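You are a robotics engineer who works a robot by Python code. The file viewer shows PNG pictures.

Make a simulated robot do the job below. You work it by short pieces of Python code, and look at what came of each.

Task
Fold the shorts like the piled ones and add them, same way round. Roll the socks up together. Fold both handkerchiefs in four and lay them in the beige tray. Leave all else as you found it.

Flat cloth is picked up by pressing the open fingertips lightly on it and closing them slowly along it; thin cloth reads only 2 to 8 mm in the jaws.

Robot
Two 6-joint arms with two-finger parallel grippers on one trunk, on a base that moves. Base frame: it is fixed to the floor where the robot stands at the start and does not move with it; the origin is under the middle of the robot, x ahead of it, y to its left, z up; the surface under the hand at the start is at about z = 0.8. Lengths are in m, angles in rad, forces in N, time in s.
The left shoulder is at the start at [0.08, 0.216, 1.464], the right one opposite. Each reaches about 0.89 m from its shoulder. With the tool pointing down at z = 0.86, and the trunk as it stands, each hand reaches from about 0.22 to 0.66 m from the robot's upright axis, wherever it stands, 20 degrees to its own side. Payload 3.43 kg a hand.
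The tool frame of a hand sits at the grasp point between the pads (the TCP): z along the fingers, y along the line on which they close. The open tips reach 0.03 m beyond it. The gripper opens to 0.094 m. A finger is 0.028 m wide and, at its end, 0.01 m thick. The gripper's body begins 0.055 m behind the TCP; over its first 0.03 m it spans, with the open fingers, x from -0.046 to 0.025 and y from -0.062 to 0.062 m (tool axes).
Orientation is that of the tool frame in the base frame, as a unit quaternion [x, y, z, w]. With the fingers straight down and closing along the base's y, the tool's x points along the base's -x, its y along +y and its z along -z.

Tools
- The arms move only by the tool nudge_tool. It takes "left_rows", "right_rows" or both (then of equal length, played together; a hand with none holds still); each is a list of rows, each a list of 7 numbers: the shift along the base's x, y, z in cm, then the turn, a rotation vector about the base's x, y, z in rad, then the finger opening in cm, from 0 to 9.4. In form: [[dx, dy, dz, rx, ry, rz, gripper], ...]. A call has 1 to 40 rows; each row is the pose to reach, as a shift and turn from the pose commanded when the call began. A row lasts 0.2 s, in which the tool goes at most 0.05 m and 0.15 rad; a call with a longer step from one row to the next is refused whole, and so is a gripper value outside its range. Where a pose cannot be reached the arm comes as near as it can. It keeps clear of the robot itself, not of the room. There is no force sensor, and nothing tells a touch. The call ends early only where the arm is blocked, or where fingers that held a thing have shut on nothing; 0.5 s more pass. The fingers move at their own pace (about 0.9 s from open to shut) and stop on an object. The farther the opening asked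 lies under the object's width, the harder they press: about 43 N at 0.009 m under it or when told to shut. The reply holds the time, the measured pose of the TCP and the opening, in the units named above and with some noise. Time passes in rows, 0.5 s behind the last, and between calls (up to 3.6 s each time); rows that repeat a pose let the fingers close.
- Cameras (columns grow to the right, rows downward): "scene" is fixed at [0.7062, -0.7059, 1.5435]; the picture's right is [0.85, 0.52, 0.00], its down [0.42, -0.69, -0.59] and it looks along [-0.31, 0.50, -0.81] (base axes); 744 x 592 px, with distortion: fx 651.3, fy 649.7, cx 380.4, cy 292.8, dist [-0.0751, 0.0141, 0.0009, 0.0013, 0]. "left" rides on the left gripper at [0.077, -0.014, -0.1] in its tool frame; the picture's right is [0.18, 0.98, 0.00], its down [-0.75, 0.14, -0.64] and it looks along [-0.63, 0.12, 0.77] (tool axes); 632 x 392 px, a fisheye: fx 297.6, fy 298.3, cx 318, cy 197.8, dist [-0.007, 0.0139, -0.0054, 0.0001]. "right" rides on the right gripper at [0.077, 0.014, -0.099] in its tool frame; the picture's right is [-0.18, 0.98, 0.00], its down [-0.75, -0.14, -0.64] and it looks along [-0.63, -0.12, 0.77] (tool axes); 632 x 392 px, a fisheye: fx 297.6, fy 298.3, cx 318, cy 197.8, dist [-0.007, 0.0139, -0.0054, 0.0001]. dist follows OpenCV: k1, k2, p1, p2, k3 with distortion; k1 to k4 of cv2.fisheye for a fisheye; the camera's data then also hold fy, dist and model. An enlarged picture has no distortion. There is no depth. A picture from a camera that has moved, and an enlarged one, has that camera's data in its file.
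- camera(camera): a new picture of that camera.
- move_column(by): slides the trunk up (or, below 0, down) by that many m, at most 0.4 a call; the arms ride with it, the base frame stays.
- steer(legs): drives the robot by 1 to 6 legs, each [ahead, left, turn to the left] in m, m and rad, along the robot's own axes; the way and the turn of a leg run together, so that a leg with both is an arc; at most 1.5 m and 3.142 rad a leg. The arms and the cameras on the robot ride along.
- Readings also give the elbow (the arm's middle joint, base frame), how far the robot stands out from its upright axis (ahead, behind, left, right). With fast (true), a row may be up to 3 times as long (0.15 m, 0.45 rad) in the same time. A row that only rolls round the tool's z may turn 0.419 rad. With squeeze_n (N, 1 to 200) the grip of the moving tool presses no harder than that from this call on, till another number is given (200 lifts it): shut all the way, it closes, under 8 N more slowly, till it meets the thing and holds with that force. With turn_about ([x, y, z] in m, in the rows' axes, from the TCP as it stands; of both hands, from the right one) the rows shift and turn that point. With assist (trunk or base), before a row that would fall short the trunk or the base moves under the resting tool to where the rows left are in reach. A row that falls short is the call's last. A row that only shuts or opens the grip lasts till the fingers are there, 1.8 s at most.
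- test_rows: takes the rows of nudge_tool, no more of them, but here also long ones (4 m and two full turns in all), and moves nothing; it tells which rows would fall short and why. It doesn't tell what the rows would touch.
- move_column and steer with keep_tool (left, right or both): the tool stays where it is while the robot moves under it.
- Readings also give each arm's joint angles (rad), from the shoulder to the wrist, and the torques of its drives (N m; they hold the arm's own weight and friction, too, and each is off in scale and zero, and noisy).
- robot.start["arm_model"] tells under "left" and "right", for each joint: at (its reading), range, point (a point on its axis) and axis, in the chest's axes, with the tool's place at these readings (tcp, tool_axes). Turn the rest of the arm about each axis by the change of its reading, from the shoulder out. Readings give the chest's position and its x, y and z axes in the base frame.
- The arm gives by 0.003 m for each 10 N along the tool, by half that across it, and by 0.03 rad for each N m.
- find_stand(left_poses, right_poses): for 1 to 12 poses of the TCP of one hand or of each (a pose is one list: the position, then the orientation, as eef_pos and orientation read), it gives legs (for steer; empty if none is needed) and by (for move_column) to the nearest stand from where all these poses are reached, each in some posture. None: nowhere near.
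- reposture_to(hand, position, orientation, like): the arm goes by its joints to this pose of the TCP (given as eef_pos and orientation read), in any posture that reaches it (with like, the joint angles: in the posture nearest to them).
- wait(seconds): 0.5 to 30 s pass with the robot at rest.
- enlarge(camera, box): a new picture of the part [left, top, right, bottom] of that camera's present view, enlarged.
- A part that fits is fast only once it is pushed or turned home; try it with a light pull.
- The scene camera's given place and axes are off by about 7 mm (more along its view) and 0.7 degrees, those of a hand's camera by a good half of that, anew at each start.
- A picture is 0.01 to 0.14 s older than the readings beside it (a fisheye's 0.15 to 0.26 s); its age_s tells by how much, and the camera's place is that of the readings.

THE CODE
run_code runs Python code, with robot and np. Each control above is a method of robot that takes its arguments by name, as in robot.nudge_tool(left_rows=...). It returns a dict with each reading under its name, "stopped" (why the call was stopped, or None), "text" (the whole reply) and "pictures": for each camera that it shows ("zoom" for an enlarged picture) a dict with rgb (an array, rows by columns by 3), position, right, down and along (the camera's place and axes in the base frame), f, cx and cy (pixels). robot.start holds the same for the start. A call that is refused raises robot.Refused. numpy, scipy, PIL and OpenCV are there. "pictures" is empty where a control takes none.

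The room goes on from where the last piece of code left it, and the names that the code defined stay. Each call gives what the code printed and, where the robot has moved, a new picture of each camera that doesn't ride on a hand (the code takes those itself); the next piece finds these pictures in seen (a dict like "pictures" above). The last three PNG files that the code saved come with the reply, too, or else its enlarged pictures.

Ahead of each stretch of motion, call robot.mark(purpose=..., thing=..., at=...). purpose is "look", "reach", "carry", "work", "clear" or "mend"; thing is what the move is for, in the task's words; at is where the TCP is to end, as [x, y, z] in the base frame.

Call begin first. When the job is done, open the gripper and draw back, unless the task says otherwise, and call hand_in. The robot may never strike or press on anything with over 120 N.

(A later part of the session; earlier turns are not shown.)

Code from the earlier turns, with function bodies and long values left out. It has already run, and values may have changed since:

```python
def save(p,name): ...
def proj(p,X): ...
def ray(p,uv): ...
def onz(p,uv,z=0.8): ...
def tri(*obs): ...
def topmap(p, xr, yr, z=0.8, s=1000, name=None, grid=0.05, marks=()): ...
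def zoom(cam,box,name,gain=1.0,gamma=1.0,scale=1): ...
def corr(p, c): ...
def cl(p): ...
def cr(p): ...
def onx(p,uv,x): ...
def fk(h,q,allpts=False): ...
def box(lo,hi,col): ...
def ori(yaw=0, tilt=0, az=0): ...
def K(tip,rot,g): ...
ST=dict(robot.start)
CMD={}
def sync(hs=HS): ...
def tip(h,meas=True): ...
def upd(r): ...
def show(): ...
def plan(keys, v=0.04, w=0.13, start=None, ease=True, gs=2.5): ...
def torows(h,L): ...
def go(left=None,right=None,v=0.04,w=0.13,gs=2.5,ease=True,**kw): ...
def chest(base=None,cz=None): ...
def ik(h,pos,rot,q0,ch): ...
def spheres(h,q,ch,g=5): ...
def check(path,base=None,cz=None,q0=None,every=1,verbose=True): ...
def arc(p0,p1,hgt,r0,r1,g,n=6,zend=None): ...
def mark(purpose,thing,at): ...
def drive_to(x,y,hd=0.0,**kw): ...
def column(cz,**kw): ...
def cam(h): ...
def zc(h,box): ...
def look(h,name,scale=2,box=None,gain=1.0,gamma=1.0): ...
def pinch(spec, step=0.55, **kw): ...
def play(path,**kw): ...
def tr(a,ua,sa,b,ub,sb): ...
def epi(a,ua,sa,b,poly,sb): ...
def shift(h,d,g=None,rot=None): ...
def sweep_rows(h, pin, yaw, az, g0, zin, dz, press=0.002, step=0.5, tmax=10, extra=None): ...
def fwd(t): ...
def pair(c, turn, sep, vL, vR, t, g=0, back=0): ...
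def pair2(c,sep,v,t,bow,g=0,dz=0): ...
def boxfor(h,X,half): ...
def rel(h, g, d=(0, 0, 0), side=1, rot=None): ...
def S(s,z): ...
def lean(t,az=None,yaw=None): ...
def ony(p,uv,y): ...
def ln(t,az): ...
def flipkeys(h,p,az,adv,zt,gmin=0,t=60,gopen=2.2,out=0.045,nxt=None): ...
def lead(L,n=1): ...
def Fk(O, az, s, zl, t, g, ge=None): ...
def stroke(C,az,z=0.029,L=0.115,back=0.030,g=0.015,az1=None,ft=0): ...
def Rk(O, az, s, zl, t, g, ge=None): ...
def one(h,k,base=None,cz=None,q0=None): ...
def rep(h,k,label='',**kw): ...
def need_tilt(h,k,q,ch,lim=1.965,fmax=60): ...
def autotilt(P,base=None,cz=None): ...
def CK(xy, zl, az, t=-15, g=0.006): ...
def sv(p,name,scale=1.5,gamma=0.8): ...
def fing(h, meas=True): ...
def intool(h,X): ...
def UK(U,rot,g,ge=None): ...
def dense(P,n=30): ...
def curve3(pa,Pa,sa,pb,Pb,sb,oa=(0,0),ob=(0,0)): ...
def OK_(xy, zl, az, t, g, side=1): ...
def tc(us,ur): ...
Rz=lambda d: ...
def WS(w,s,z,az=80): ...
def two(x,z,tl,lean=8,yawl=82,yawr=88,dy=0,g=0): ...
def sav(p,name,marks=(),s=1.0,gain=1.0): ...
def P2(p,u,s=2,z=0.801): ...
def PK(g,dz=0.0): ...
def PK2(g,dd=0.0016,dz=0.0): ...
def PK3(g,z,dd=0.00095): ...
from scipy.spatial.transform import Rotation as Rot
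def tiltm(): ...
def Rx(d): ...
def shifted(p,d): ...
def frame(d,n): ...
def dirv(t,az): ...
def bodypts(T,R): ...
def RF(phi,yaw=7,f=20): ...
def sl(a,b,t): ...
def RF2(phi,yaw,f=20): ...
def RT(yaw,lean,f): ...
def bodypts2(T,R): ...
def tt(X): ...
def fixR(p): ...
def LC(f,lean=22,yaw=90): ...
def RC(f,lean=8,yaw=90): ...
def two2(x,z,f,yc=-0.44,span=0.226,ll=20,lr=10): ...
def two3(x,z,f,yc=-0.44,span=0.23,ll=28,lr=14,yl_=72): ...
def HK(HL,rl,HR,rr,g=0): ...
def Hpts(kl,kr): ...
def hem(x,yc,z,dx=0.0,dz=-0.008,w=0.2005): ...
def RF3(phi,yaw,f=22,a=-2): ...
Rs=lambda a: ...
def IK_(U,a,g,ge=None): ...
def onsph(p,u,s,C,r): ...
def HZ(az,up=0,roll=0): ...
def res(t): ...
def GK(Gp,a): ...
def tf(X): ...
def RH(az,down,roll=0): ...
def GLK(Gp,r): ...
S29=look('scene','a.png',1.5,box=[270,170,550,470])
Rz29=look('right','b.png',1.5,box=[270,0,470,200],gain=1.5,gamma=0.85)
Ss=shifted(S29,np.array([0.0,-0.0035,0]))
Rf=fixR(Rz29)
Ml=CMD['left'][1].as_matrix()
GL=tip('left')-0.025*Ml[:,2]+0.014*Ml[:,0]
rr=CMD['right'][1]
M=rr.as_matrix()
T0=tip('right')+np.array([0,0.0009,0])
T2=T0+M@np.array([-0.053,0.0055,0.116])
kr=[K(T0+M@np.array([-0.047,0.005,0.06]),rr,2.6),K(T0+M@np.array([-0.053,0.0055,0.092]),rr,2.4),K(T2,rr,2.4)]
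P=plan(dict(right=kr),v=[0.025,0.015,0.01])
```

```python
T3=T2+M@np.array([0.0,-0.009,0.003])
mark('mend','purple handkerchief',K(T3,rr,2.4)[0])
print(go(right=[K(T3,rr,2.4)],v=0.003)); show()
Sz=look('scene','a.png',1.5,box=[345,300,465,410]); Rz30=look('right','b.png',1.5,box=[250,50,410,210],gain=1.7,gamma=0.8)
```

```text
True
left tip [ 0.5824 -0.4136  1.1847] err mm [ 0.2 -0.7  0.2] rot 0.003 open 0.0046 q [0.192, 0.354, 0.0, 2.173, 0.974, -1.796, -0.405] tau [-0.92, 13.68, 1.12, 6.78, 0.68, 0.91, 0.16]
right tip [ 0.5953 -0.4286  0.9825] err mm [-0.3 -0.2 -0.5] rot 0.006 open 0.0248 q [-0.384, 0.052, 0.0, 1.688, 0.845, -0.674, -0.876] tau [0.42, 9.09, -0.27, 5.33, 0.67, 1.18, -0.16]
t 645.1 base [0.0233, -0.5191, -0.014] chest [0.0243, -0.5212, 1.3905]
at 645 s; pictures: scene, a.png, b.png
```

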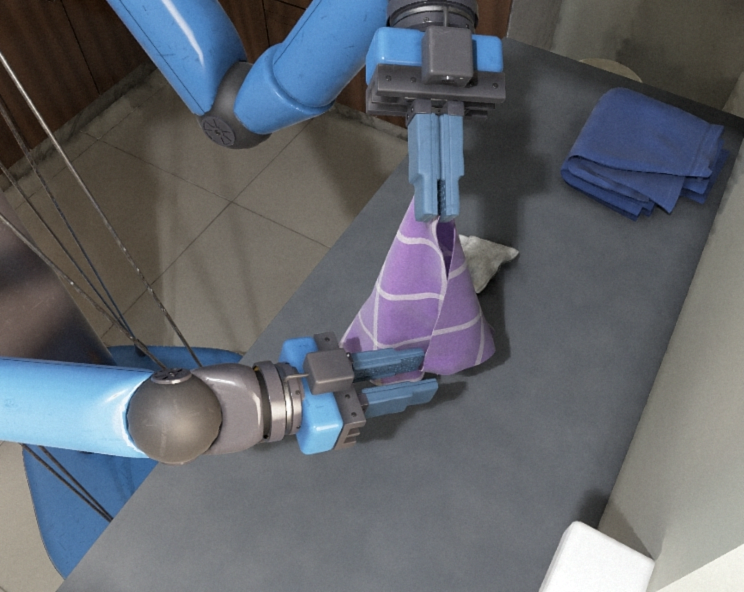

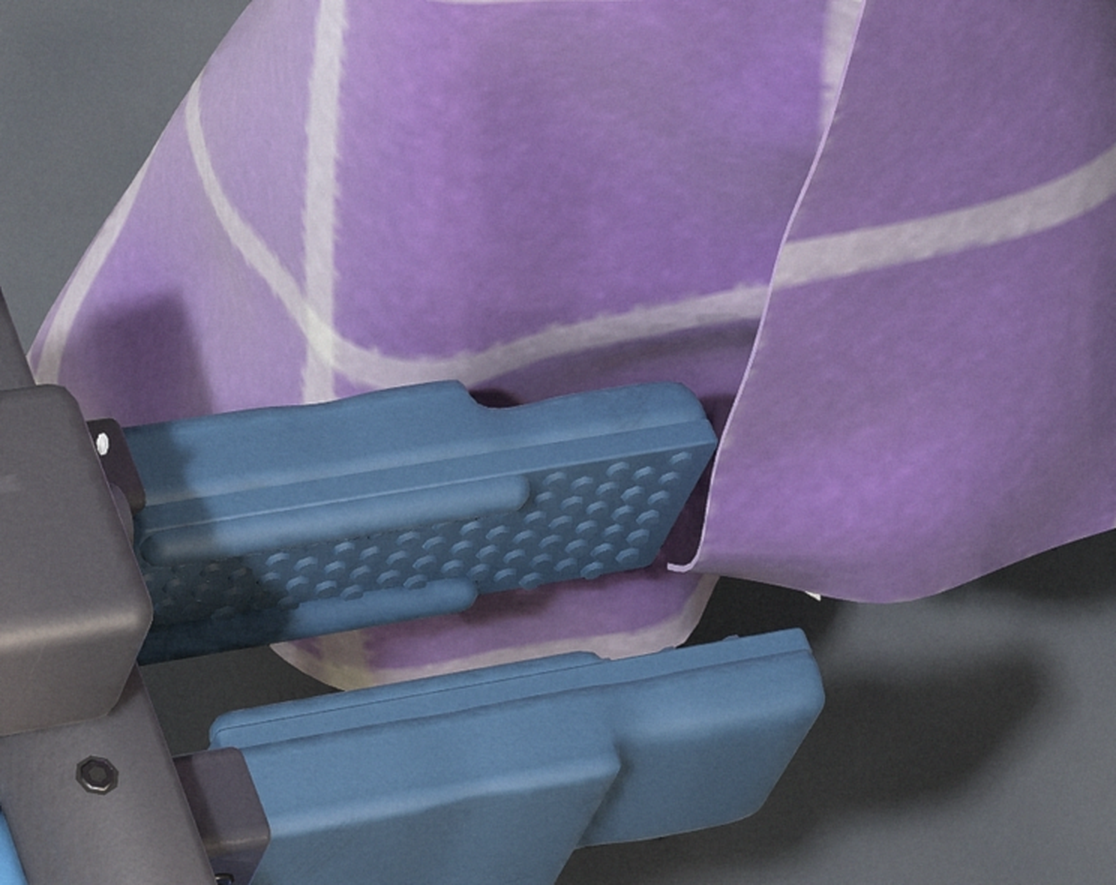

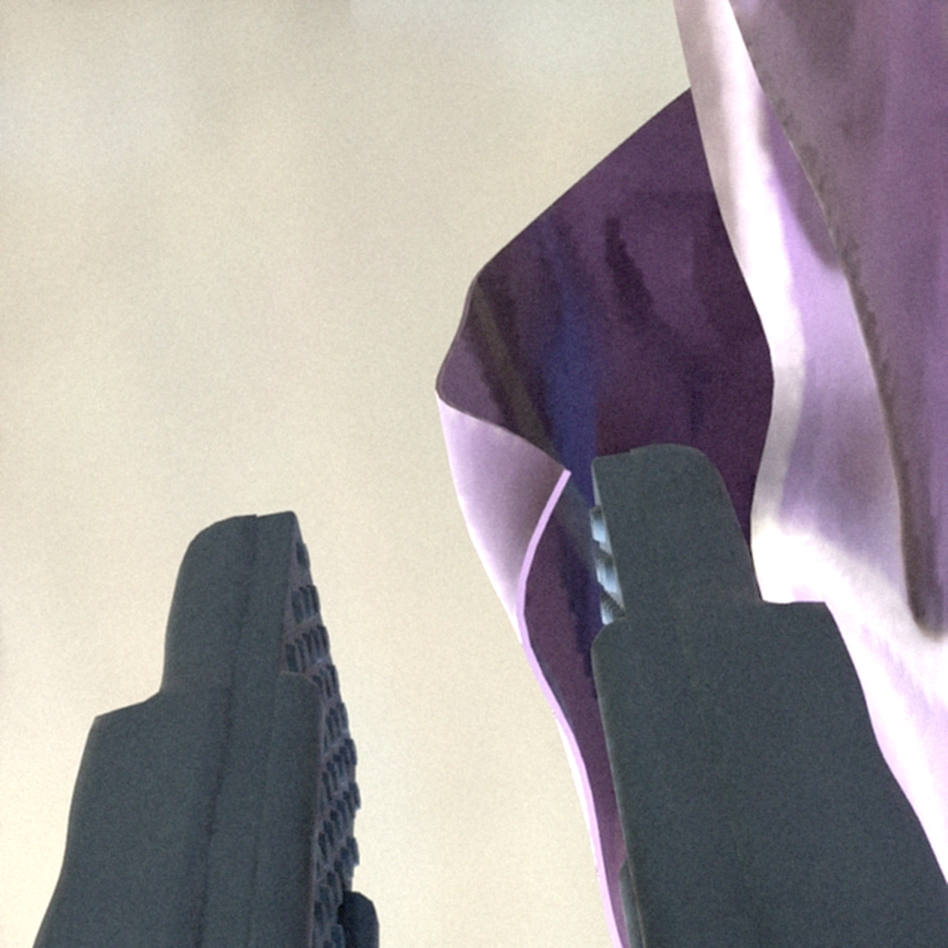

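```python
T4=T2+M@np.array([0.0,0.004,-0.026])
mark('mend','purple handkerchief',K(T4,rr,3.0)[0])
print(go(right=[K(T2+M@np.array([0,-0.003,-0.016]),rr,2.5),K(T4,rr,3.1)],v=0.008)); show()
```

```text
True
left tip [ 0.5824 -0.4136  1.1847] err mm [ 0.2 -0.7  0.2] rot 0.003 open 0.0046 q [0.192, 0.354, 0.0, 2.173, 0.974, -1.796, -0.405] tau [-0.98, 13.55, 1.05, 6.65, 0.67, 0.99, 0.09]
right tip [ 0.5678 -0.4423  0.9904] err mm [ 0.1 -0.9 -0.6] rot 0.006 open 0.0307 q [-0.375, -0.03, 0.0, 1.808, 0.817, -0.705, -0.84] tau [0.31, 7.79, -0.17, 5.26, 0.74, 1.15, -0.2]
t 646.6 base [0.0233, -0.5191, -0.014] chest [0.0243, -0.5212, 1.3905]
at 647 s; pictures: scene
```

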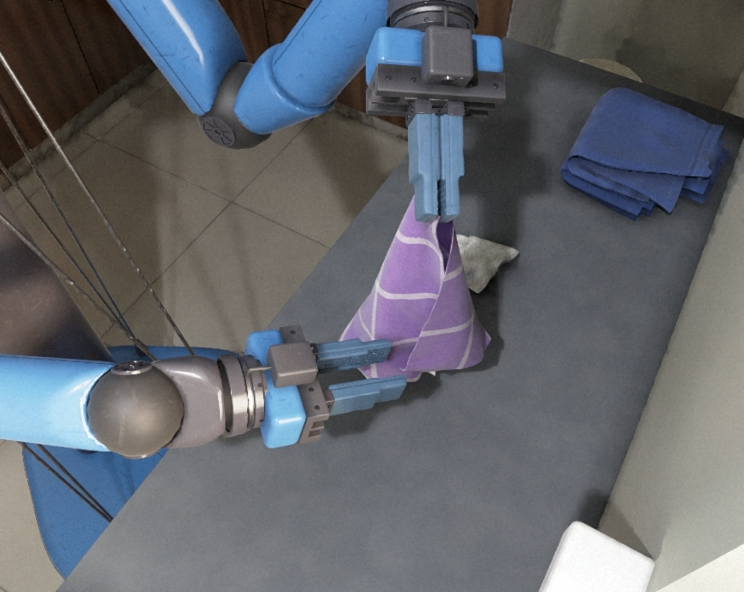

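```python
Sz=look('scene','a.png',1.5,box=[345,300,465,410]); Rz30=look('right','b.png',1.5,box=[250,50,410,210],gain=1.7,gamma=0.8)
Sz2=look('scene','c.png',1.5,box=[345,300,465,410])
```

```text
at 649 s; pictures: a.png, b.png, c.png
```

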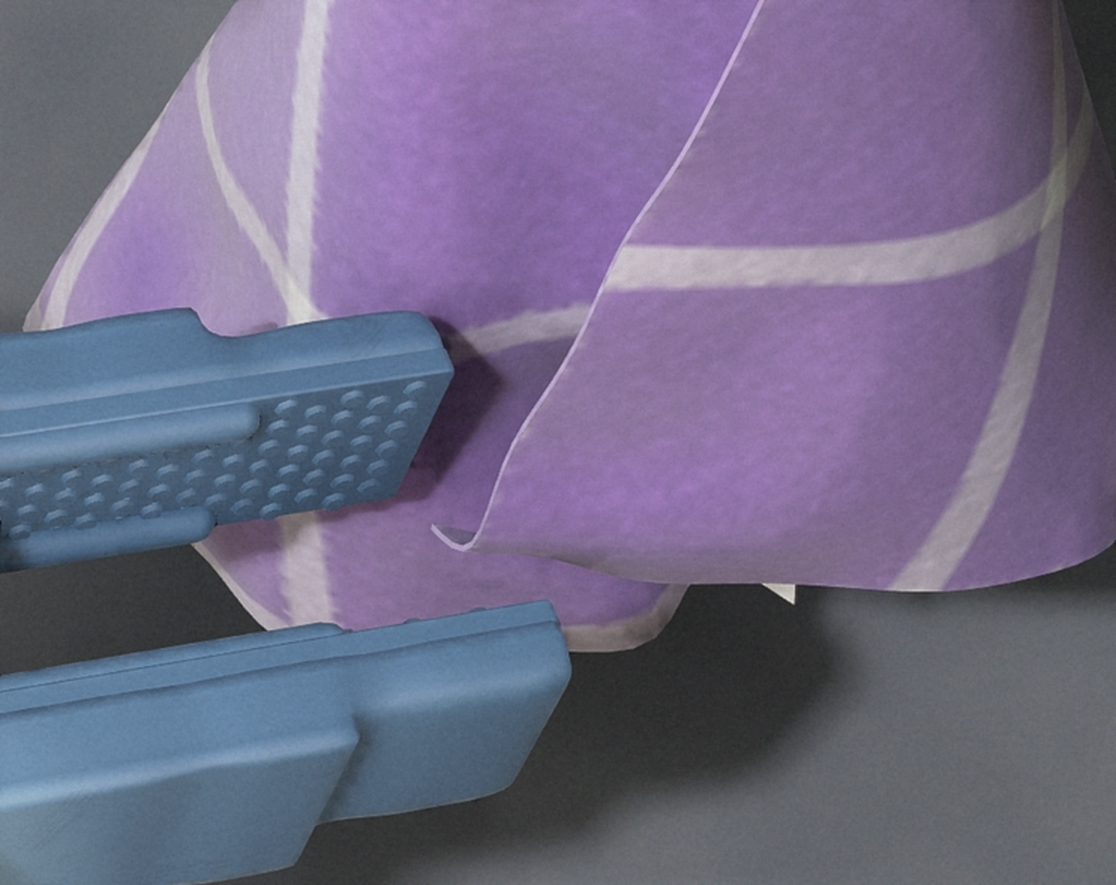

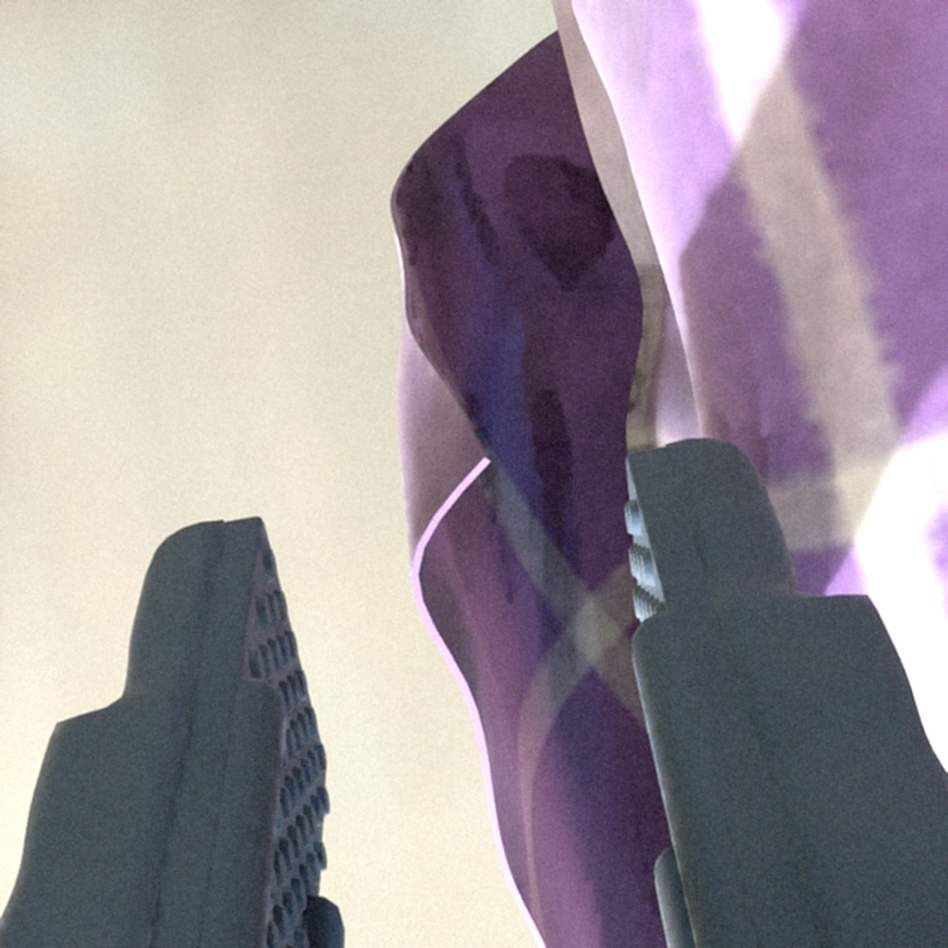

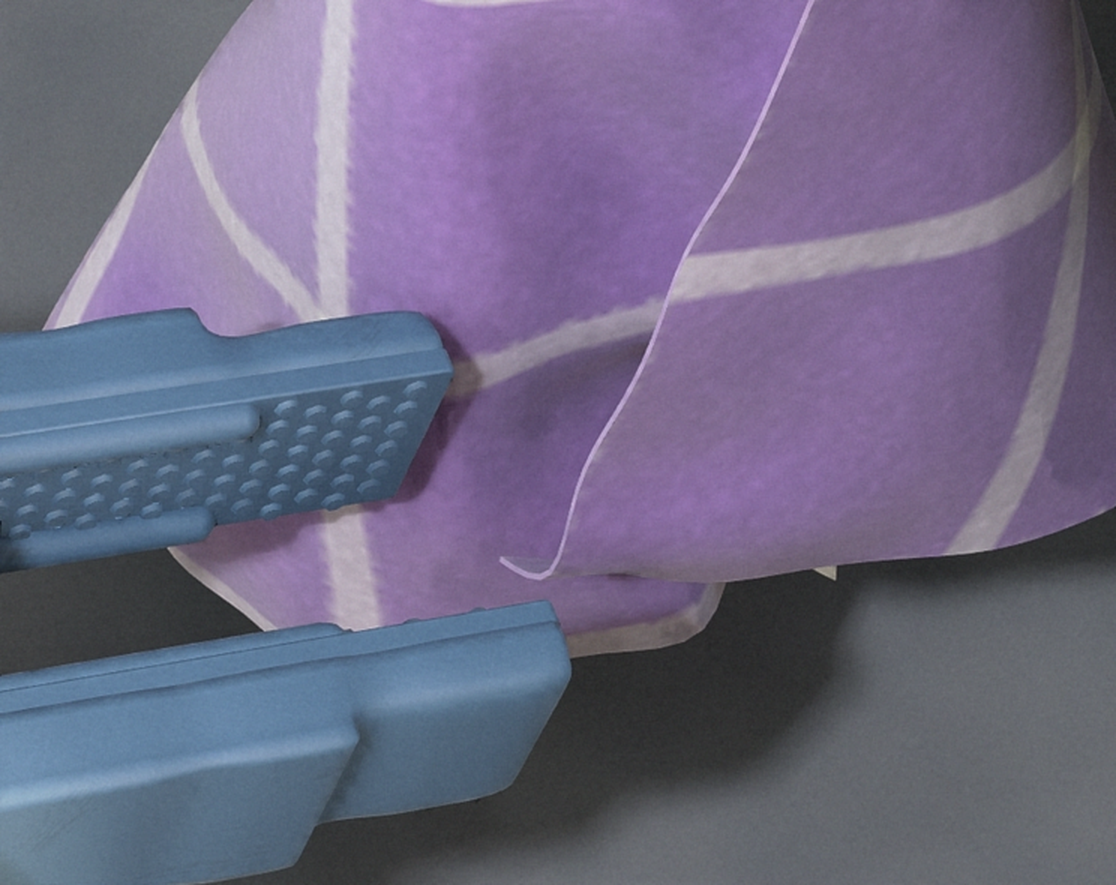

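```python
T5=T4+M@np.array([0.0,-0.001,0.026])
mark('mend','purple handkerchief',K(T5,rr,3.0)[0])
print(go(right=[K(T5,rr,3.1)],v=0.008)); show()
Sz=look('scene','a.png',1.5,box=[345,300,465,410]); Rz30=look('right','b.png',1.5,box=[250,50,410,210],gain=1.7,gamma=0.8)
```

```text
True
left tip [ 0.5824 -0.4136  1.1847] err mm [ 0.2 -0.7  0.2] rot 0.003 open 0.0046 q [0.192, 0.354, 0.0, 2.173, 0.974, -1.796, -0.405] tau [-1.08, 13.32, 1.25, 6.27, 0.67, 0.97, 0.1]
right tip [ 0.5842 -0.4236  0.9837] err mm [-0.3 -0.7 -0.1] rot 0.006 open 0.0307 q [-0.407, 0.03, 0.0, 1.719, 0.812, -0.663, -0.84] tau [0.05, 9.02, -0.16, 5.41, 0.6, 1.28, -0.18]
t 650.1 base [0.0233, -0.519, -0.014] chest [0.0242, -0.5212, 1.3905]
at 650 s; pictures: scene, a.png, b.png
```

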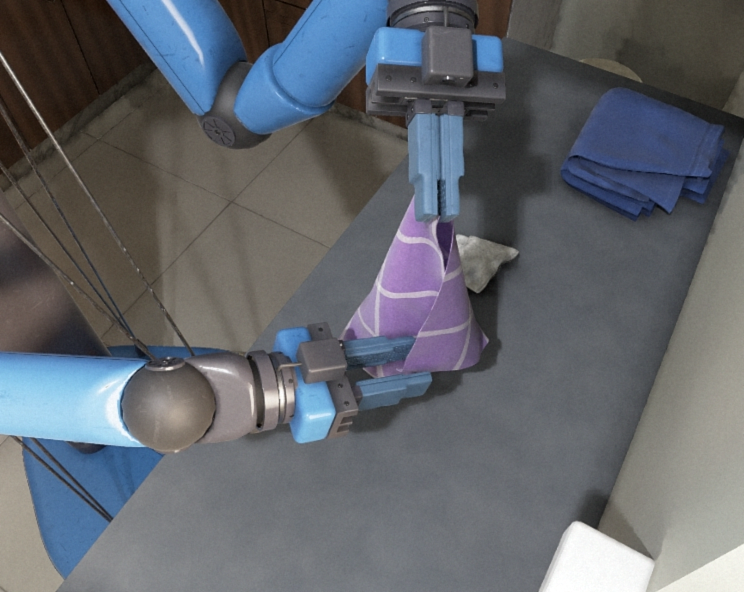

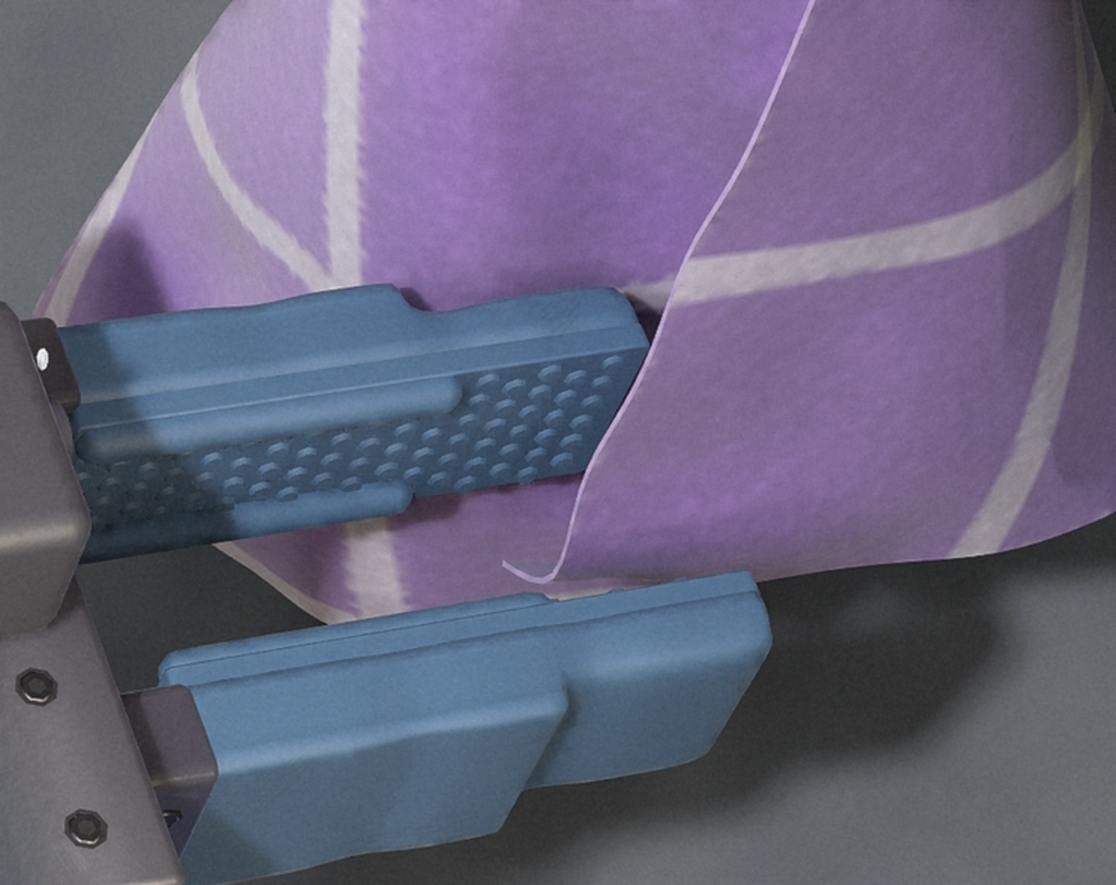

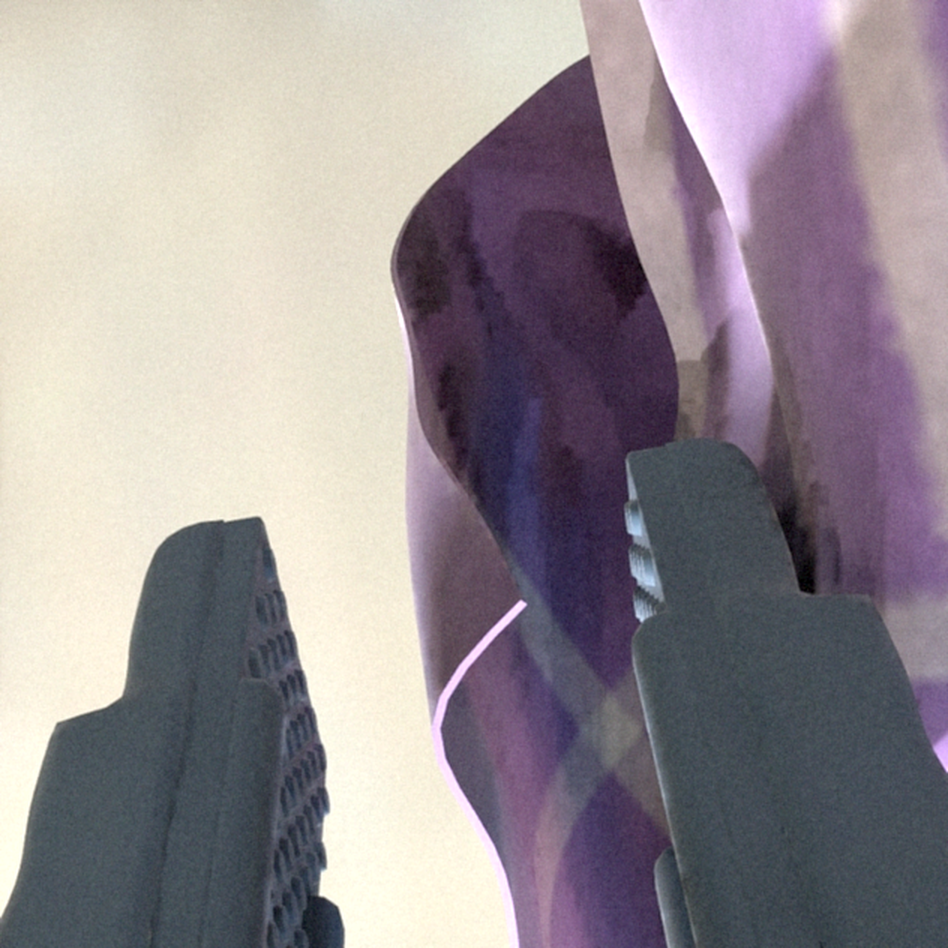

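```python
P=plan(dict(right=[K(T5+M@np.array([0,0.0,0.0015]),rr,1.5),K(T5+M@np.array([0,0.0,0.003]),rr,0),K(T5+M@np.array([-0.001,-0.002,0.003]),rr,0)]),v=[0.01,0.01,0.0009],gs=1.2,ease=False); print(len(P['right']))
mark('mend','purple handkerchief',P['right'][-1][0])
print(play(P)); show()
Sz=look('scene','a.png',1.5,box=[330,170,510,410]); Rz30=look('right','b.png',1.5,box=[250,50,410,210],gain=1.7,gamma=0.8); Lz=look('left','c.png',1.5,box=[250,50,410,210])
```

```text
6
True
left tip [ 0.5823 -0.4136  1.1847] err mm [ 0.1 -0.7  0.2] rot 0.003 open 0.0046 q [0.192, 0.354, 0.0, 2.173, 0.974, -1.796, -0.405] tau [-0.91, 13.49, 1.25, 6.64, 0.62, 0.95, 0.14]
right tip [ 0.5882 -0.4227  0.9833] err mm [ 0.1 -0.9 -0.6] rot 0.004 open 0.0018 q [-0.407, 0.04, 0.0, 1.707, 0.813, -0.663, -0.841] tau [0.49, 9.03, -0.05, 5.36, 0.62, 1.05, -0.17]
t 653.2 base [0.0233, -0.519, -0.014] chest [0.0242, -0.5212, 1.3905]
at 654 s; pictures: scene, a.png, b.png, c.png
```

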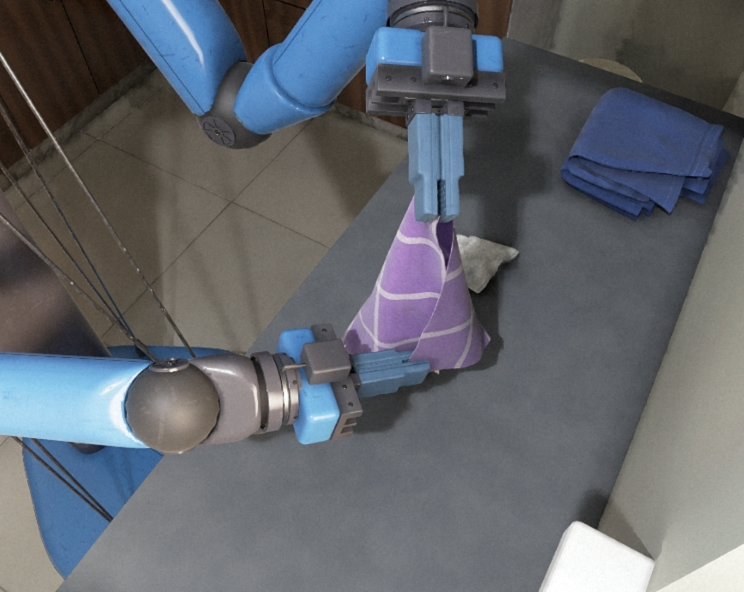

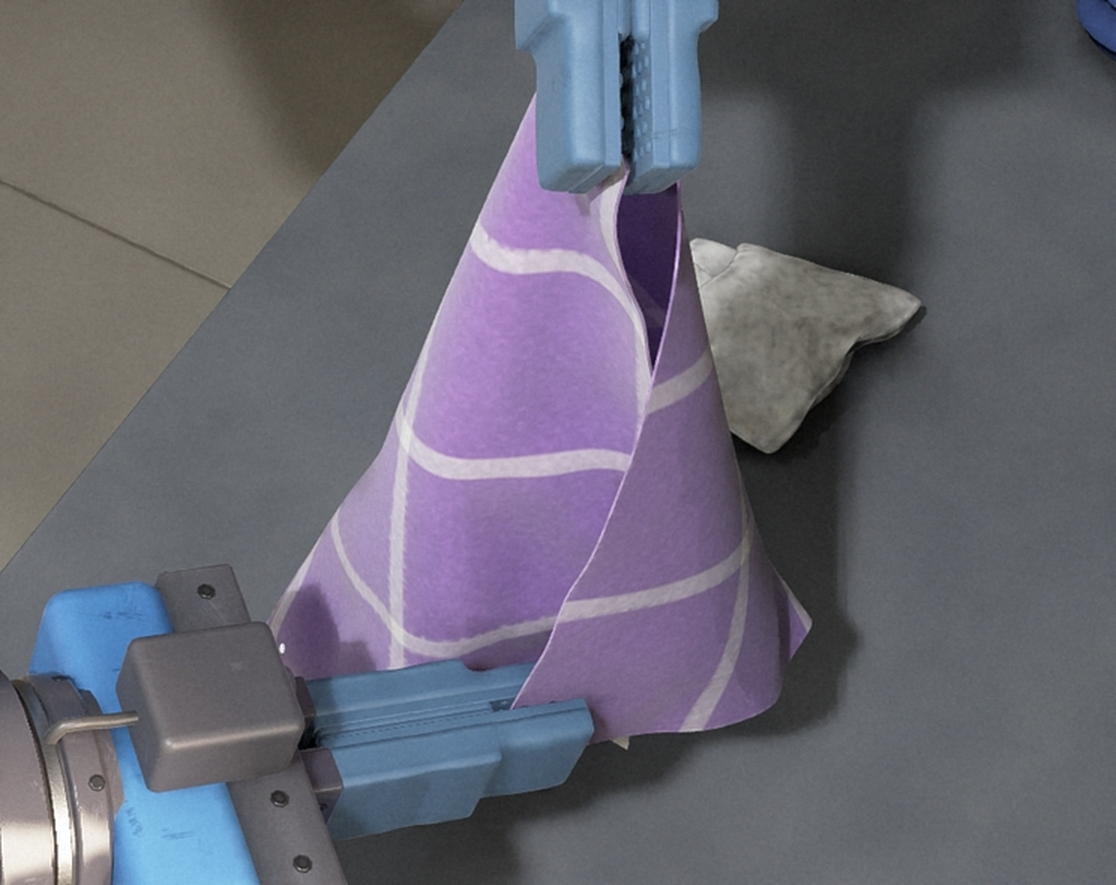

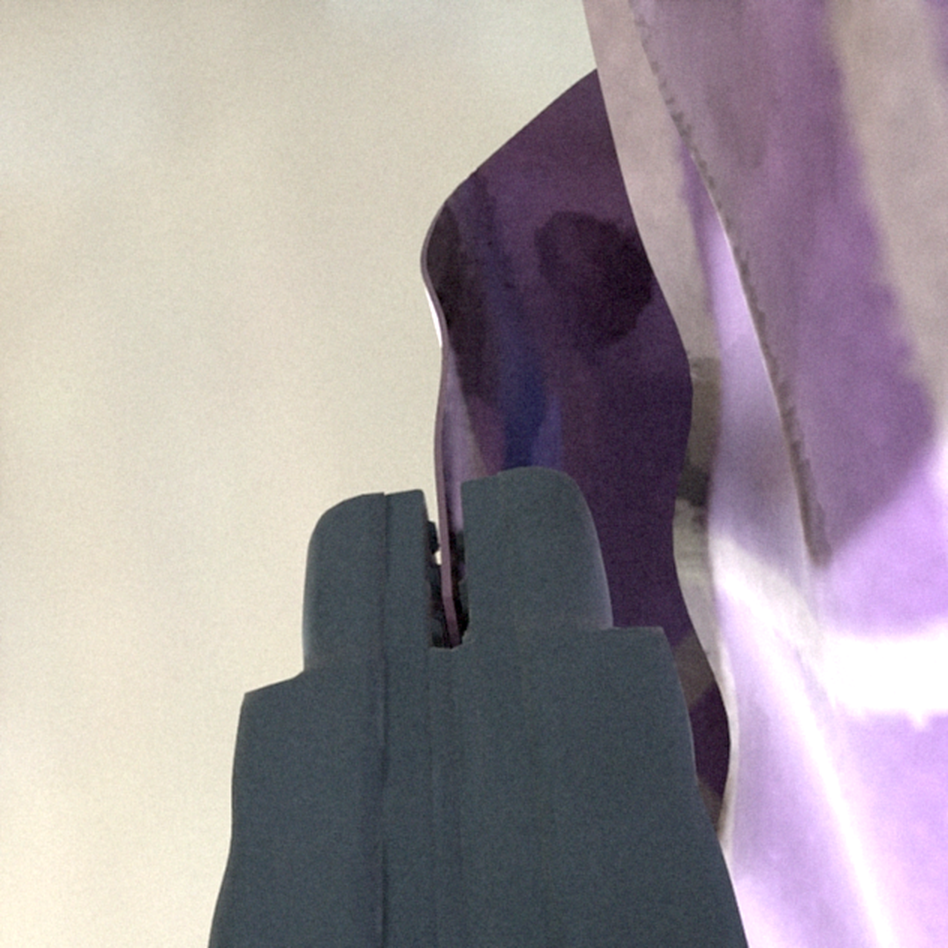

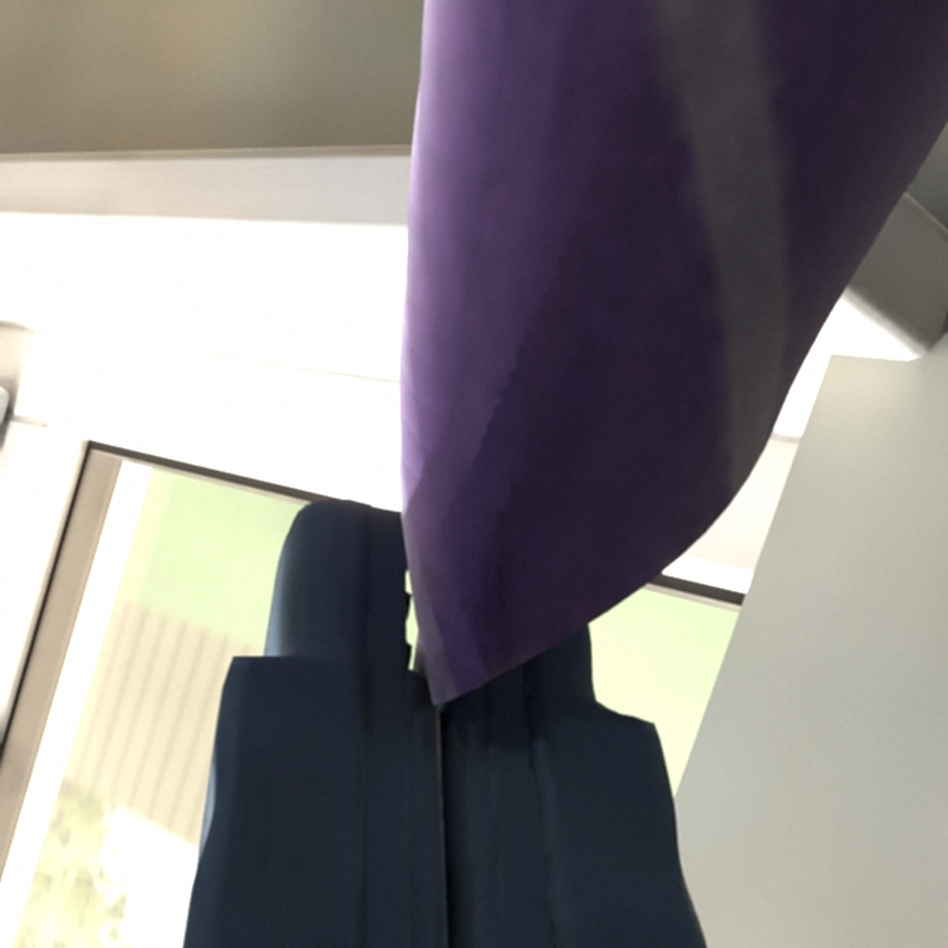

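```python
def HK2(HL,rl,HR,rr,g=0):
    ML,MR=rl.as_matrix(),rr.as_matrix()
    return K(np.array(HL)-0.014*ML[:,0]+0.024*ML[:,2],rl,g),K(np.array(HR)+0.014*MR[:,0]+0.016*MR[:,2],rr,g)
def Hp2(kl,kr):
    ML,MR=kl[1].as_matrix(),kr[1].as_matrix()
    return kl[0]+0.006*ML[:,2]+0.014*ML[:,0], kr[0]+0.014*MR[:,2]-0.014*MR[:,0]
def dec(r):
    z=r.apply([0,0,1]); lean=np.degrees(np.arcsin(z[1])); f=np.degrees(np.arctan2(z[0],-z[2])); rem=(fwd(f)*Rx(lean)).inv()*r*ori(0).inv(); return f,lean,np.degrees(rem.as_rotvec()[2])
print(Hp2(CMD['left'],CMD['right']),dec(CMD['left'][1]),dec(CMD['right'][1]))
spec=[([0.58,-0.385,1.18],(40,-38,-75),[0.595,-0.465,1.01],(56,42,42)),
      ([0.605,-0.385,1.16],(36,-28,-120),[0.615,-0.52,1.035],(44,32,70)),
      ([0.63,-0.39,1.125],(29,-18,-160),[0.63,-0.565,1.065],(33,18,98)),
      ([0.645,-0.395,1.095],(23,-10,-182),[0.645,-0.587,1.095],(27,5,120))]
ks=[HK2(a,LC(*b),c,RC(*d)) for a,b,c,d in spec]
P=plan(dict(left=[k[0] for k in ks],right=[k[1] for k in ks]),v=0.025,w=0.13); print(len(P['left'])); q=check(P,every=2)
print([float(round(np.linalg.norm(np.subtract(*Hp2(a,b))),3)) for a,b in zip(P['left'],P['right'])])
```

```text
(array([ 0.5655, -0.3907,  1.1845]), array([ 0.5807, -0.4306,  1.0018])) (np.float64(42.54717712905694), np.float64(-47.25917464810212), np.float64(-28.665651406025198)) (np.float64(65.95851087010297), np.float64(47.42303703448783), np.float64(18.184928246202023))
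23
 0 | l [ 0.18  0.36  2.18  0.95 -1.80 -0.46] e0.000 wall0.221 sill0.22 tab0.235 | r [-0.40  0.04  1.71  0.80 -0.68 -0.85] e0.000 wall0.216 sill0.18 tab0.119 | gap 0.145
 2 | l [ 0.16  0.37  2.19  0.90 -1.84 -0.69] e0.000 wall0.219 sill0.22 tab0.238 | r [-0.38  0.05  1.74  0.73 -0.74 -0.88] e0.000 wall0.212 sill0.17 tab0.127 | gap 0.141
 4 | l [ 0.14  0.38  2.20  0.83 -1.85 -0.92] e0.000 wall0.217 sill0.21 tab0.239 | r [-0.35  0.06  1.77  0.67 -0.81 -0.92] e0.000 wall0.206 sill0.17 tab0.137 | gap 0.137
 6 | l [ 0.12  0.37  2.21  0.77 -1.85 -1.16] e0.000 wall0.214 sill0.21 tab0.238 | r [-0.33  0.07  1.79  0.62 -0.88 -0.96] e0.000 wall0.201 sill0.16 tab0.148 | gap 0.135
 8 | l [ 0.10  0.39  2.19  0.70 -1.89 -1.39] e0.000 wall0.210 sill0.21 tab0.241 | r [-0.30  0.10  1.83  0.55 -1.00 -1.02] e0.000 wall0.194 sill0.15 tab0.168 | gap 0.132
10 | l [ 0.07  0.40  2.17  0.63 -1.90 -1.64] e0.000 wall0.204 sill0.20 tab0.213 | r [-0.27  0.14  1.86  0.49 -1.12 -1.09] e0.000 wall0.187 sill0.13 tab0.191 | gap 0.132
12 | l [ 0.04  0.39  2.16  0.54 -1.88 -1.90] e0.000 wall0.198 sill0.19 tab0.240 | r [-0.24  0.17  1.89  0.43 -1.23 -1.17] e0.000 wall0.180 sill0.12 tab0.216 | gap 0.136
14 | l [ 0.01  0.41  2.11  0.47 -1.91 -2.14] e0.000 wall0.189 sill0.18 tab0.215 | r [-0.23  0.23  1.90  0.36 -1.38 -1.28] e0.000 wall0.174 sill0.12 tab0.239 | gap 0.138
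16 | l [-0.01  0.42  2.06  0.39 -1.92 -2.39] e0.000 wall0.169 sill0.18 tab0.217 | r [-0.22  0.29  1.91  0.28 -1.52 -1.40] e0.000 wall0.168 sill0.11 tab0.235 | gap 0.144
18 | l [-0.05  0.43  2.02  0.30 -1.91 -2.64] e0.000 wall0.154 sill0.17 tab0.218 | r [-0.22  0.36  1.90  0.19 -1.64 -1.52] e0.000 wall0.162 sill0.10 tab0.227 | gap 0.136
20 | l [-0.08  0.45  1.94  0.21 -1.93 -2.85] e0.000 wall0.136 sill0.17 tab0.223 | r [-0.25  0.46  1.86  0.08 -1.78 -1.72] e0.000 wall0.153 sill0.09 tab0.224 | gap 0.122
22 | l [-0.11  0.47  1.88  0.14 -1.93 -3.00] e0.003 wall0.124 sill0.16 tab0.226 | r [-0.27  0.53  1.82 -0.03 -1.87 -1.88] e0.000 wall0.145 sill0.09 tab0.238 | gap 0.113
[0.188, 0.189, 0.189, 0.189, 0.188, 0.188, 0.188, 0.189, 0.188, 0.187, 0.186, 0.185, 0.184, 0.184, 0.184, 0.184, 0.184, 0.184, 0.185, 0.186, 0.188, 0.19, 0.192]
at 654 s; pictures: none, as the robot has not moved
```

```python
spec[2]=([0.63,-0.39,1.125],(29,-18,-156),[0.63,-0.565,1.065],(33,18,98))
spec[3]=([0.645,-0.397,1.095],(23,-10,-176),[0.645,-0.585,1.095],(27,5,118))
ks=[HK2(a,LC(*b),c,RC(*d)) for a,b,c,d in spec]
P=plan(dict(left=[k[0] for k in ks],right=[k[1] for k in ks]),v=0.025,w=0.13); print(len(P['left']))
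mark('mend','purple handkerchief',ks[-1][1][0])
print(play(P)); show()
```

```text
22
True
left tip [ 0.6409 -0.4025  1.0677] err mm [-0.4 -0.4 -0.3] rot 0.003 open 0.0043 q [-0.11, 0.466, 0.0, 1.888, 0.133, -1.934, -2.908] tau [-0.65, 16.2, 1.0, 7.74, 0.23, 0.61, 0.15]
right tip [ 0.6587 -0.597   1.0824] err mm [ 0.1 -1.1 -0.4] rot 0.005 open 0.0018 q [-0.274, 0.529, 0.0, 1.815, -0.033, -1.871, -1.834] tau [0.07, 14.07, -0.18, 4.27, 0.0, 0.96, -0.15]
t 658.5 base [0.0232, -0.519, -0.014] chest [0.0242, -0.5212, 1.3905]
at 659 s; pictures: scene
```

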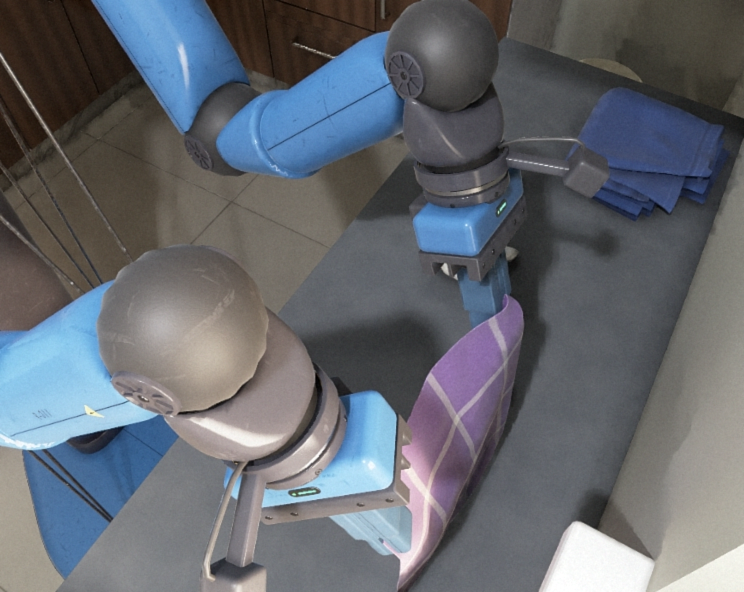

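```python
S31=look('scene','a.png',1.5,box=[280,250,620,592]); L31=look('left','b.png',2,gain=1.2); R31=look('right','c.png',2,gain=1.3)
```

```text
at 660 s; pictures: a.png, b.png, c.png
```

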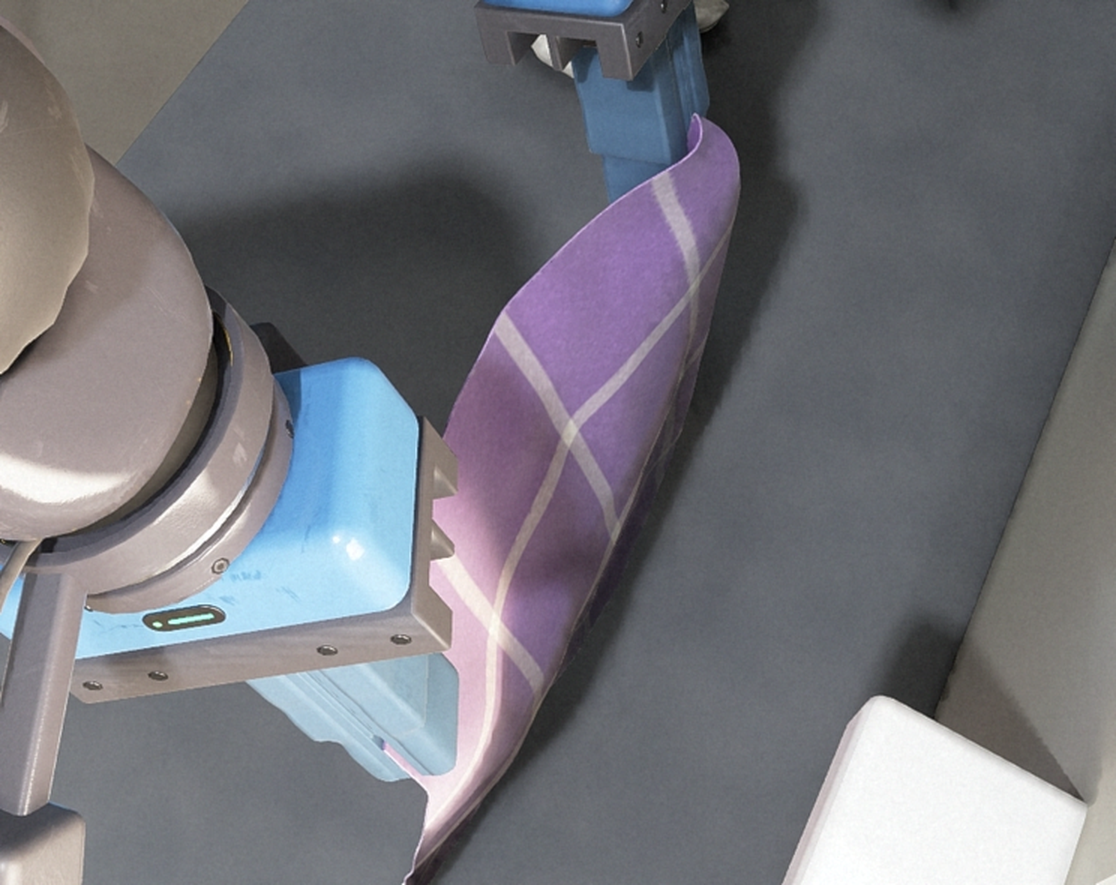

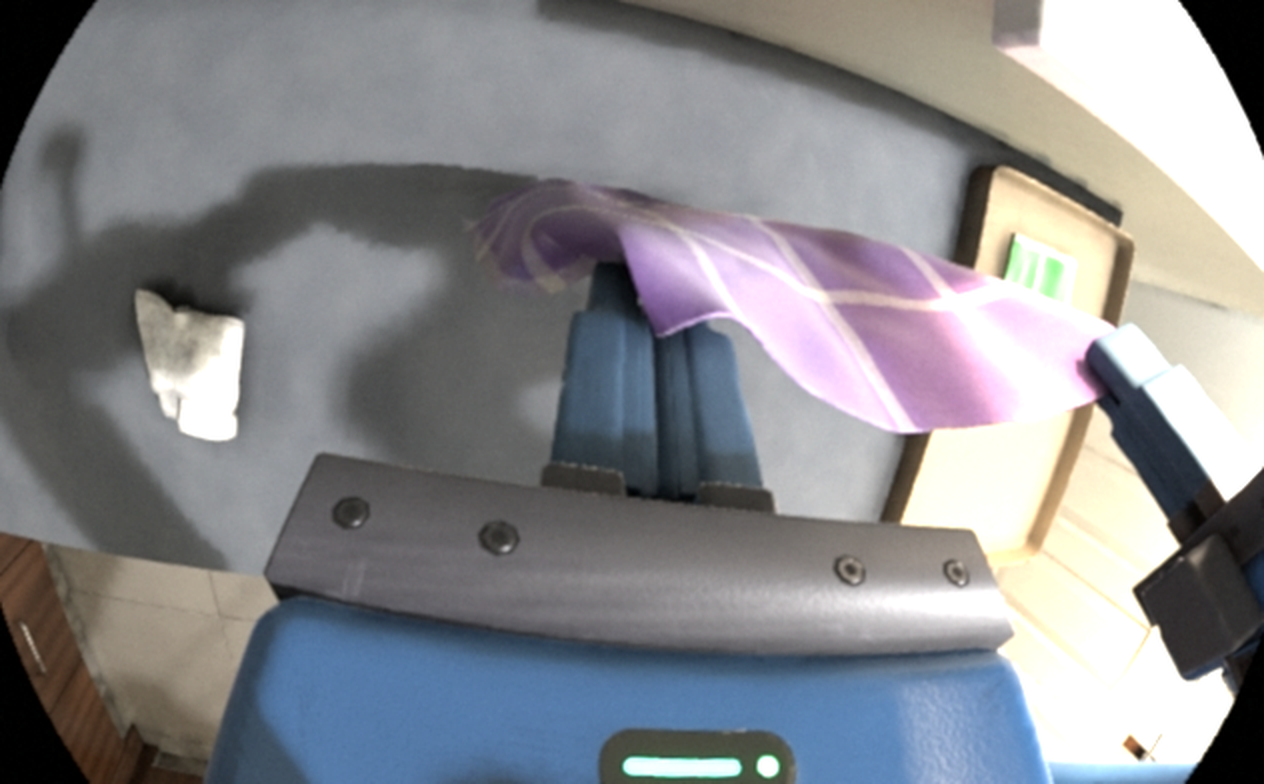

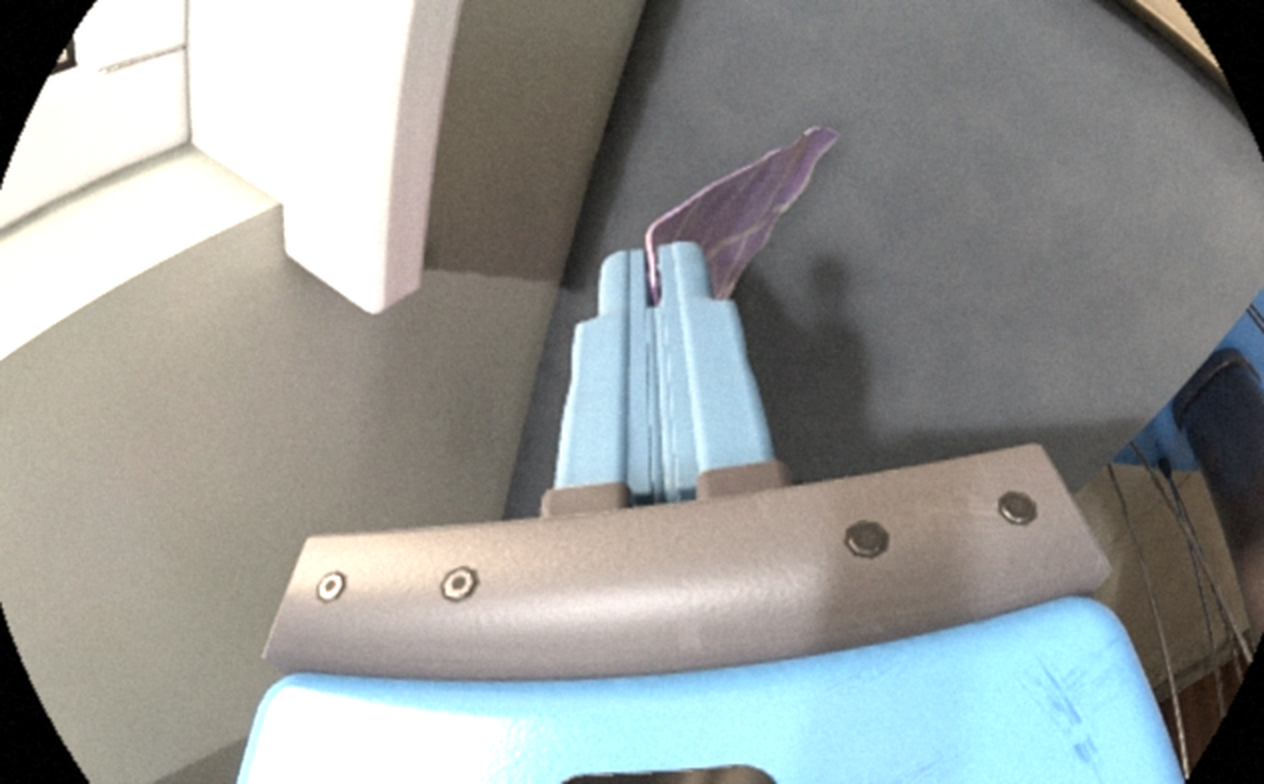

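```python
Lz=look('left','b.png',1.5,box=[215,60,345,170],gain=1.6,gamma=0.8); Rzz=look('right','c.png',1.5,box=[300,40,440,170],gain=1.6,gamma=0.8)
for n,u in [('O',(548,291)),('hook',(466,225)),('edge',(545,182)),('b',(500,280))]: print(n,P2(L31,u,2,0.805),P2(L31,u,2,0.83))
print('D',P2(fixR(R31),(838,132),2,0.82))
```

```text
O [ 0.6041 -0.4124  0.805 ] [ 0.6076 -0.4091  0.83  ]
hook [ 0.6424 -0.3507  0.805 ] [ 0.6436 -0.3512  0.83  ]
edge [ 0.6777 -0.399   0.805 ] [ 0.6767 -0.3966  0.83  ]
b [ 0.6079 -0.3785  0.805 ] [ 0.6112 -0.3773  0.83  ]
D [ 0.6563 -0.6046  0.82  ]
at 660 s; pictures: b.png, c.png
```

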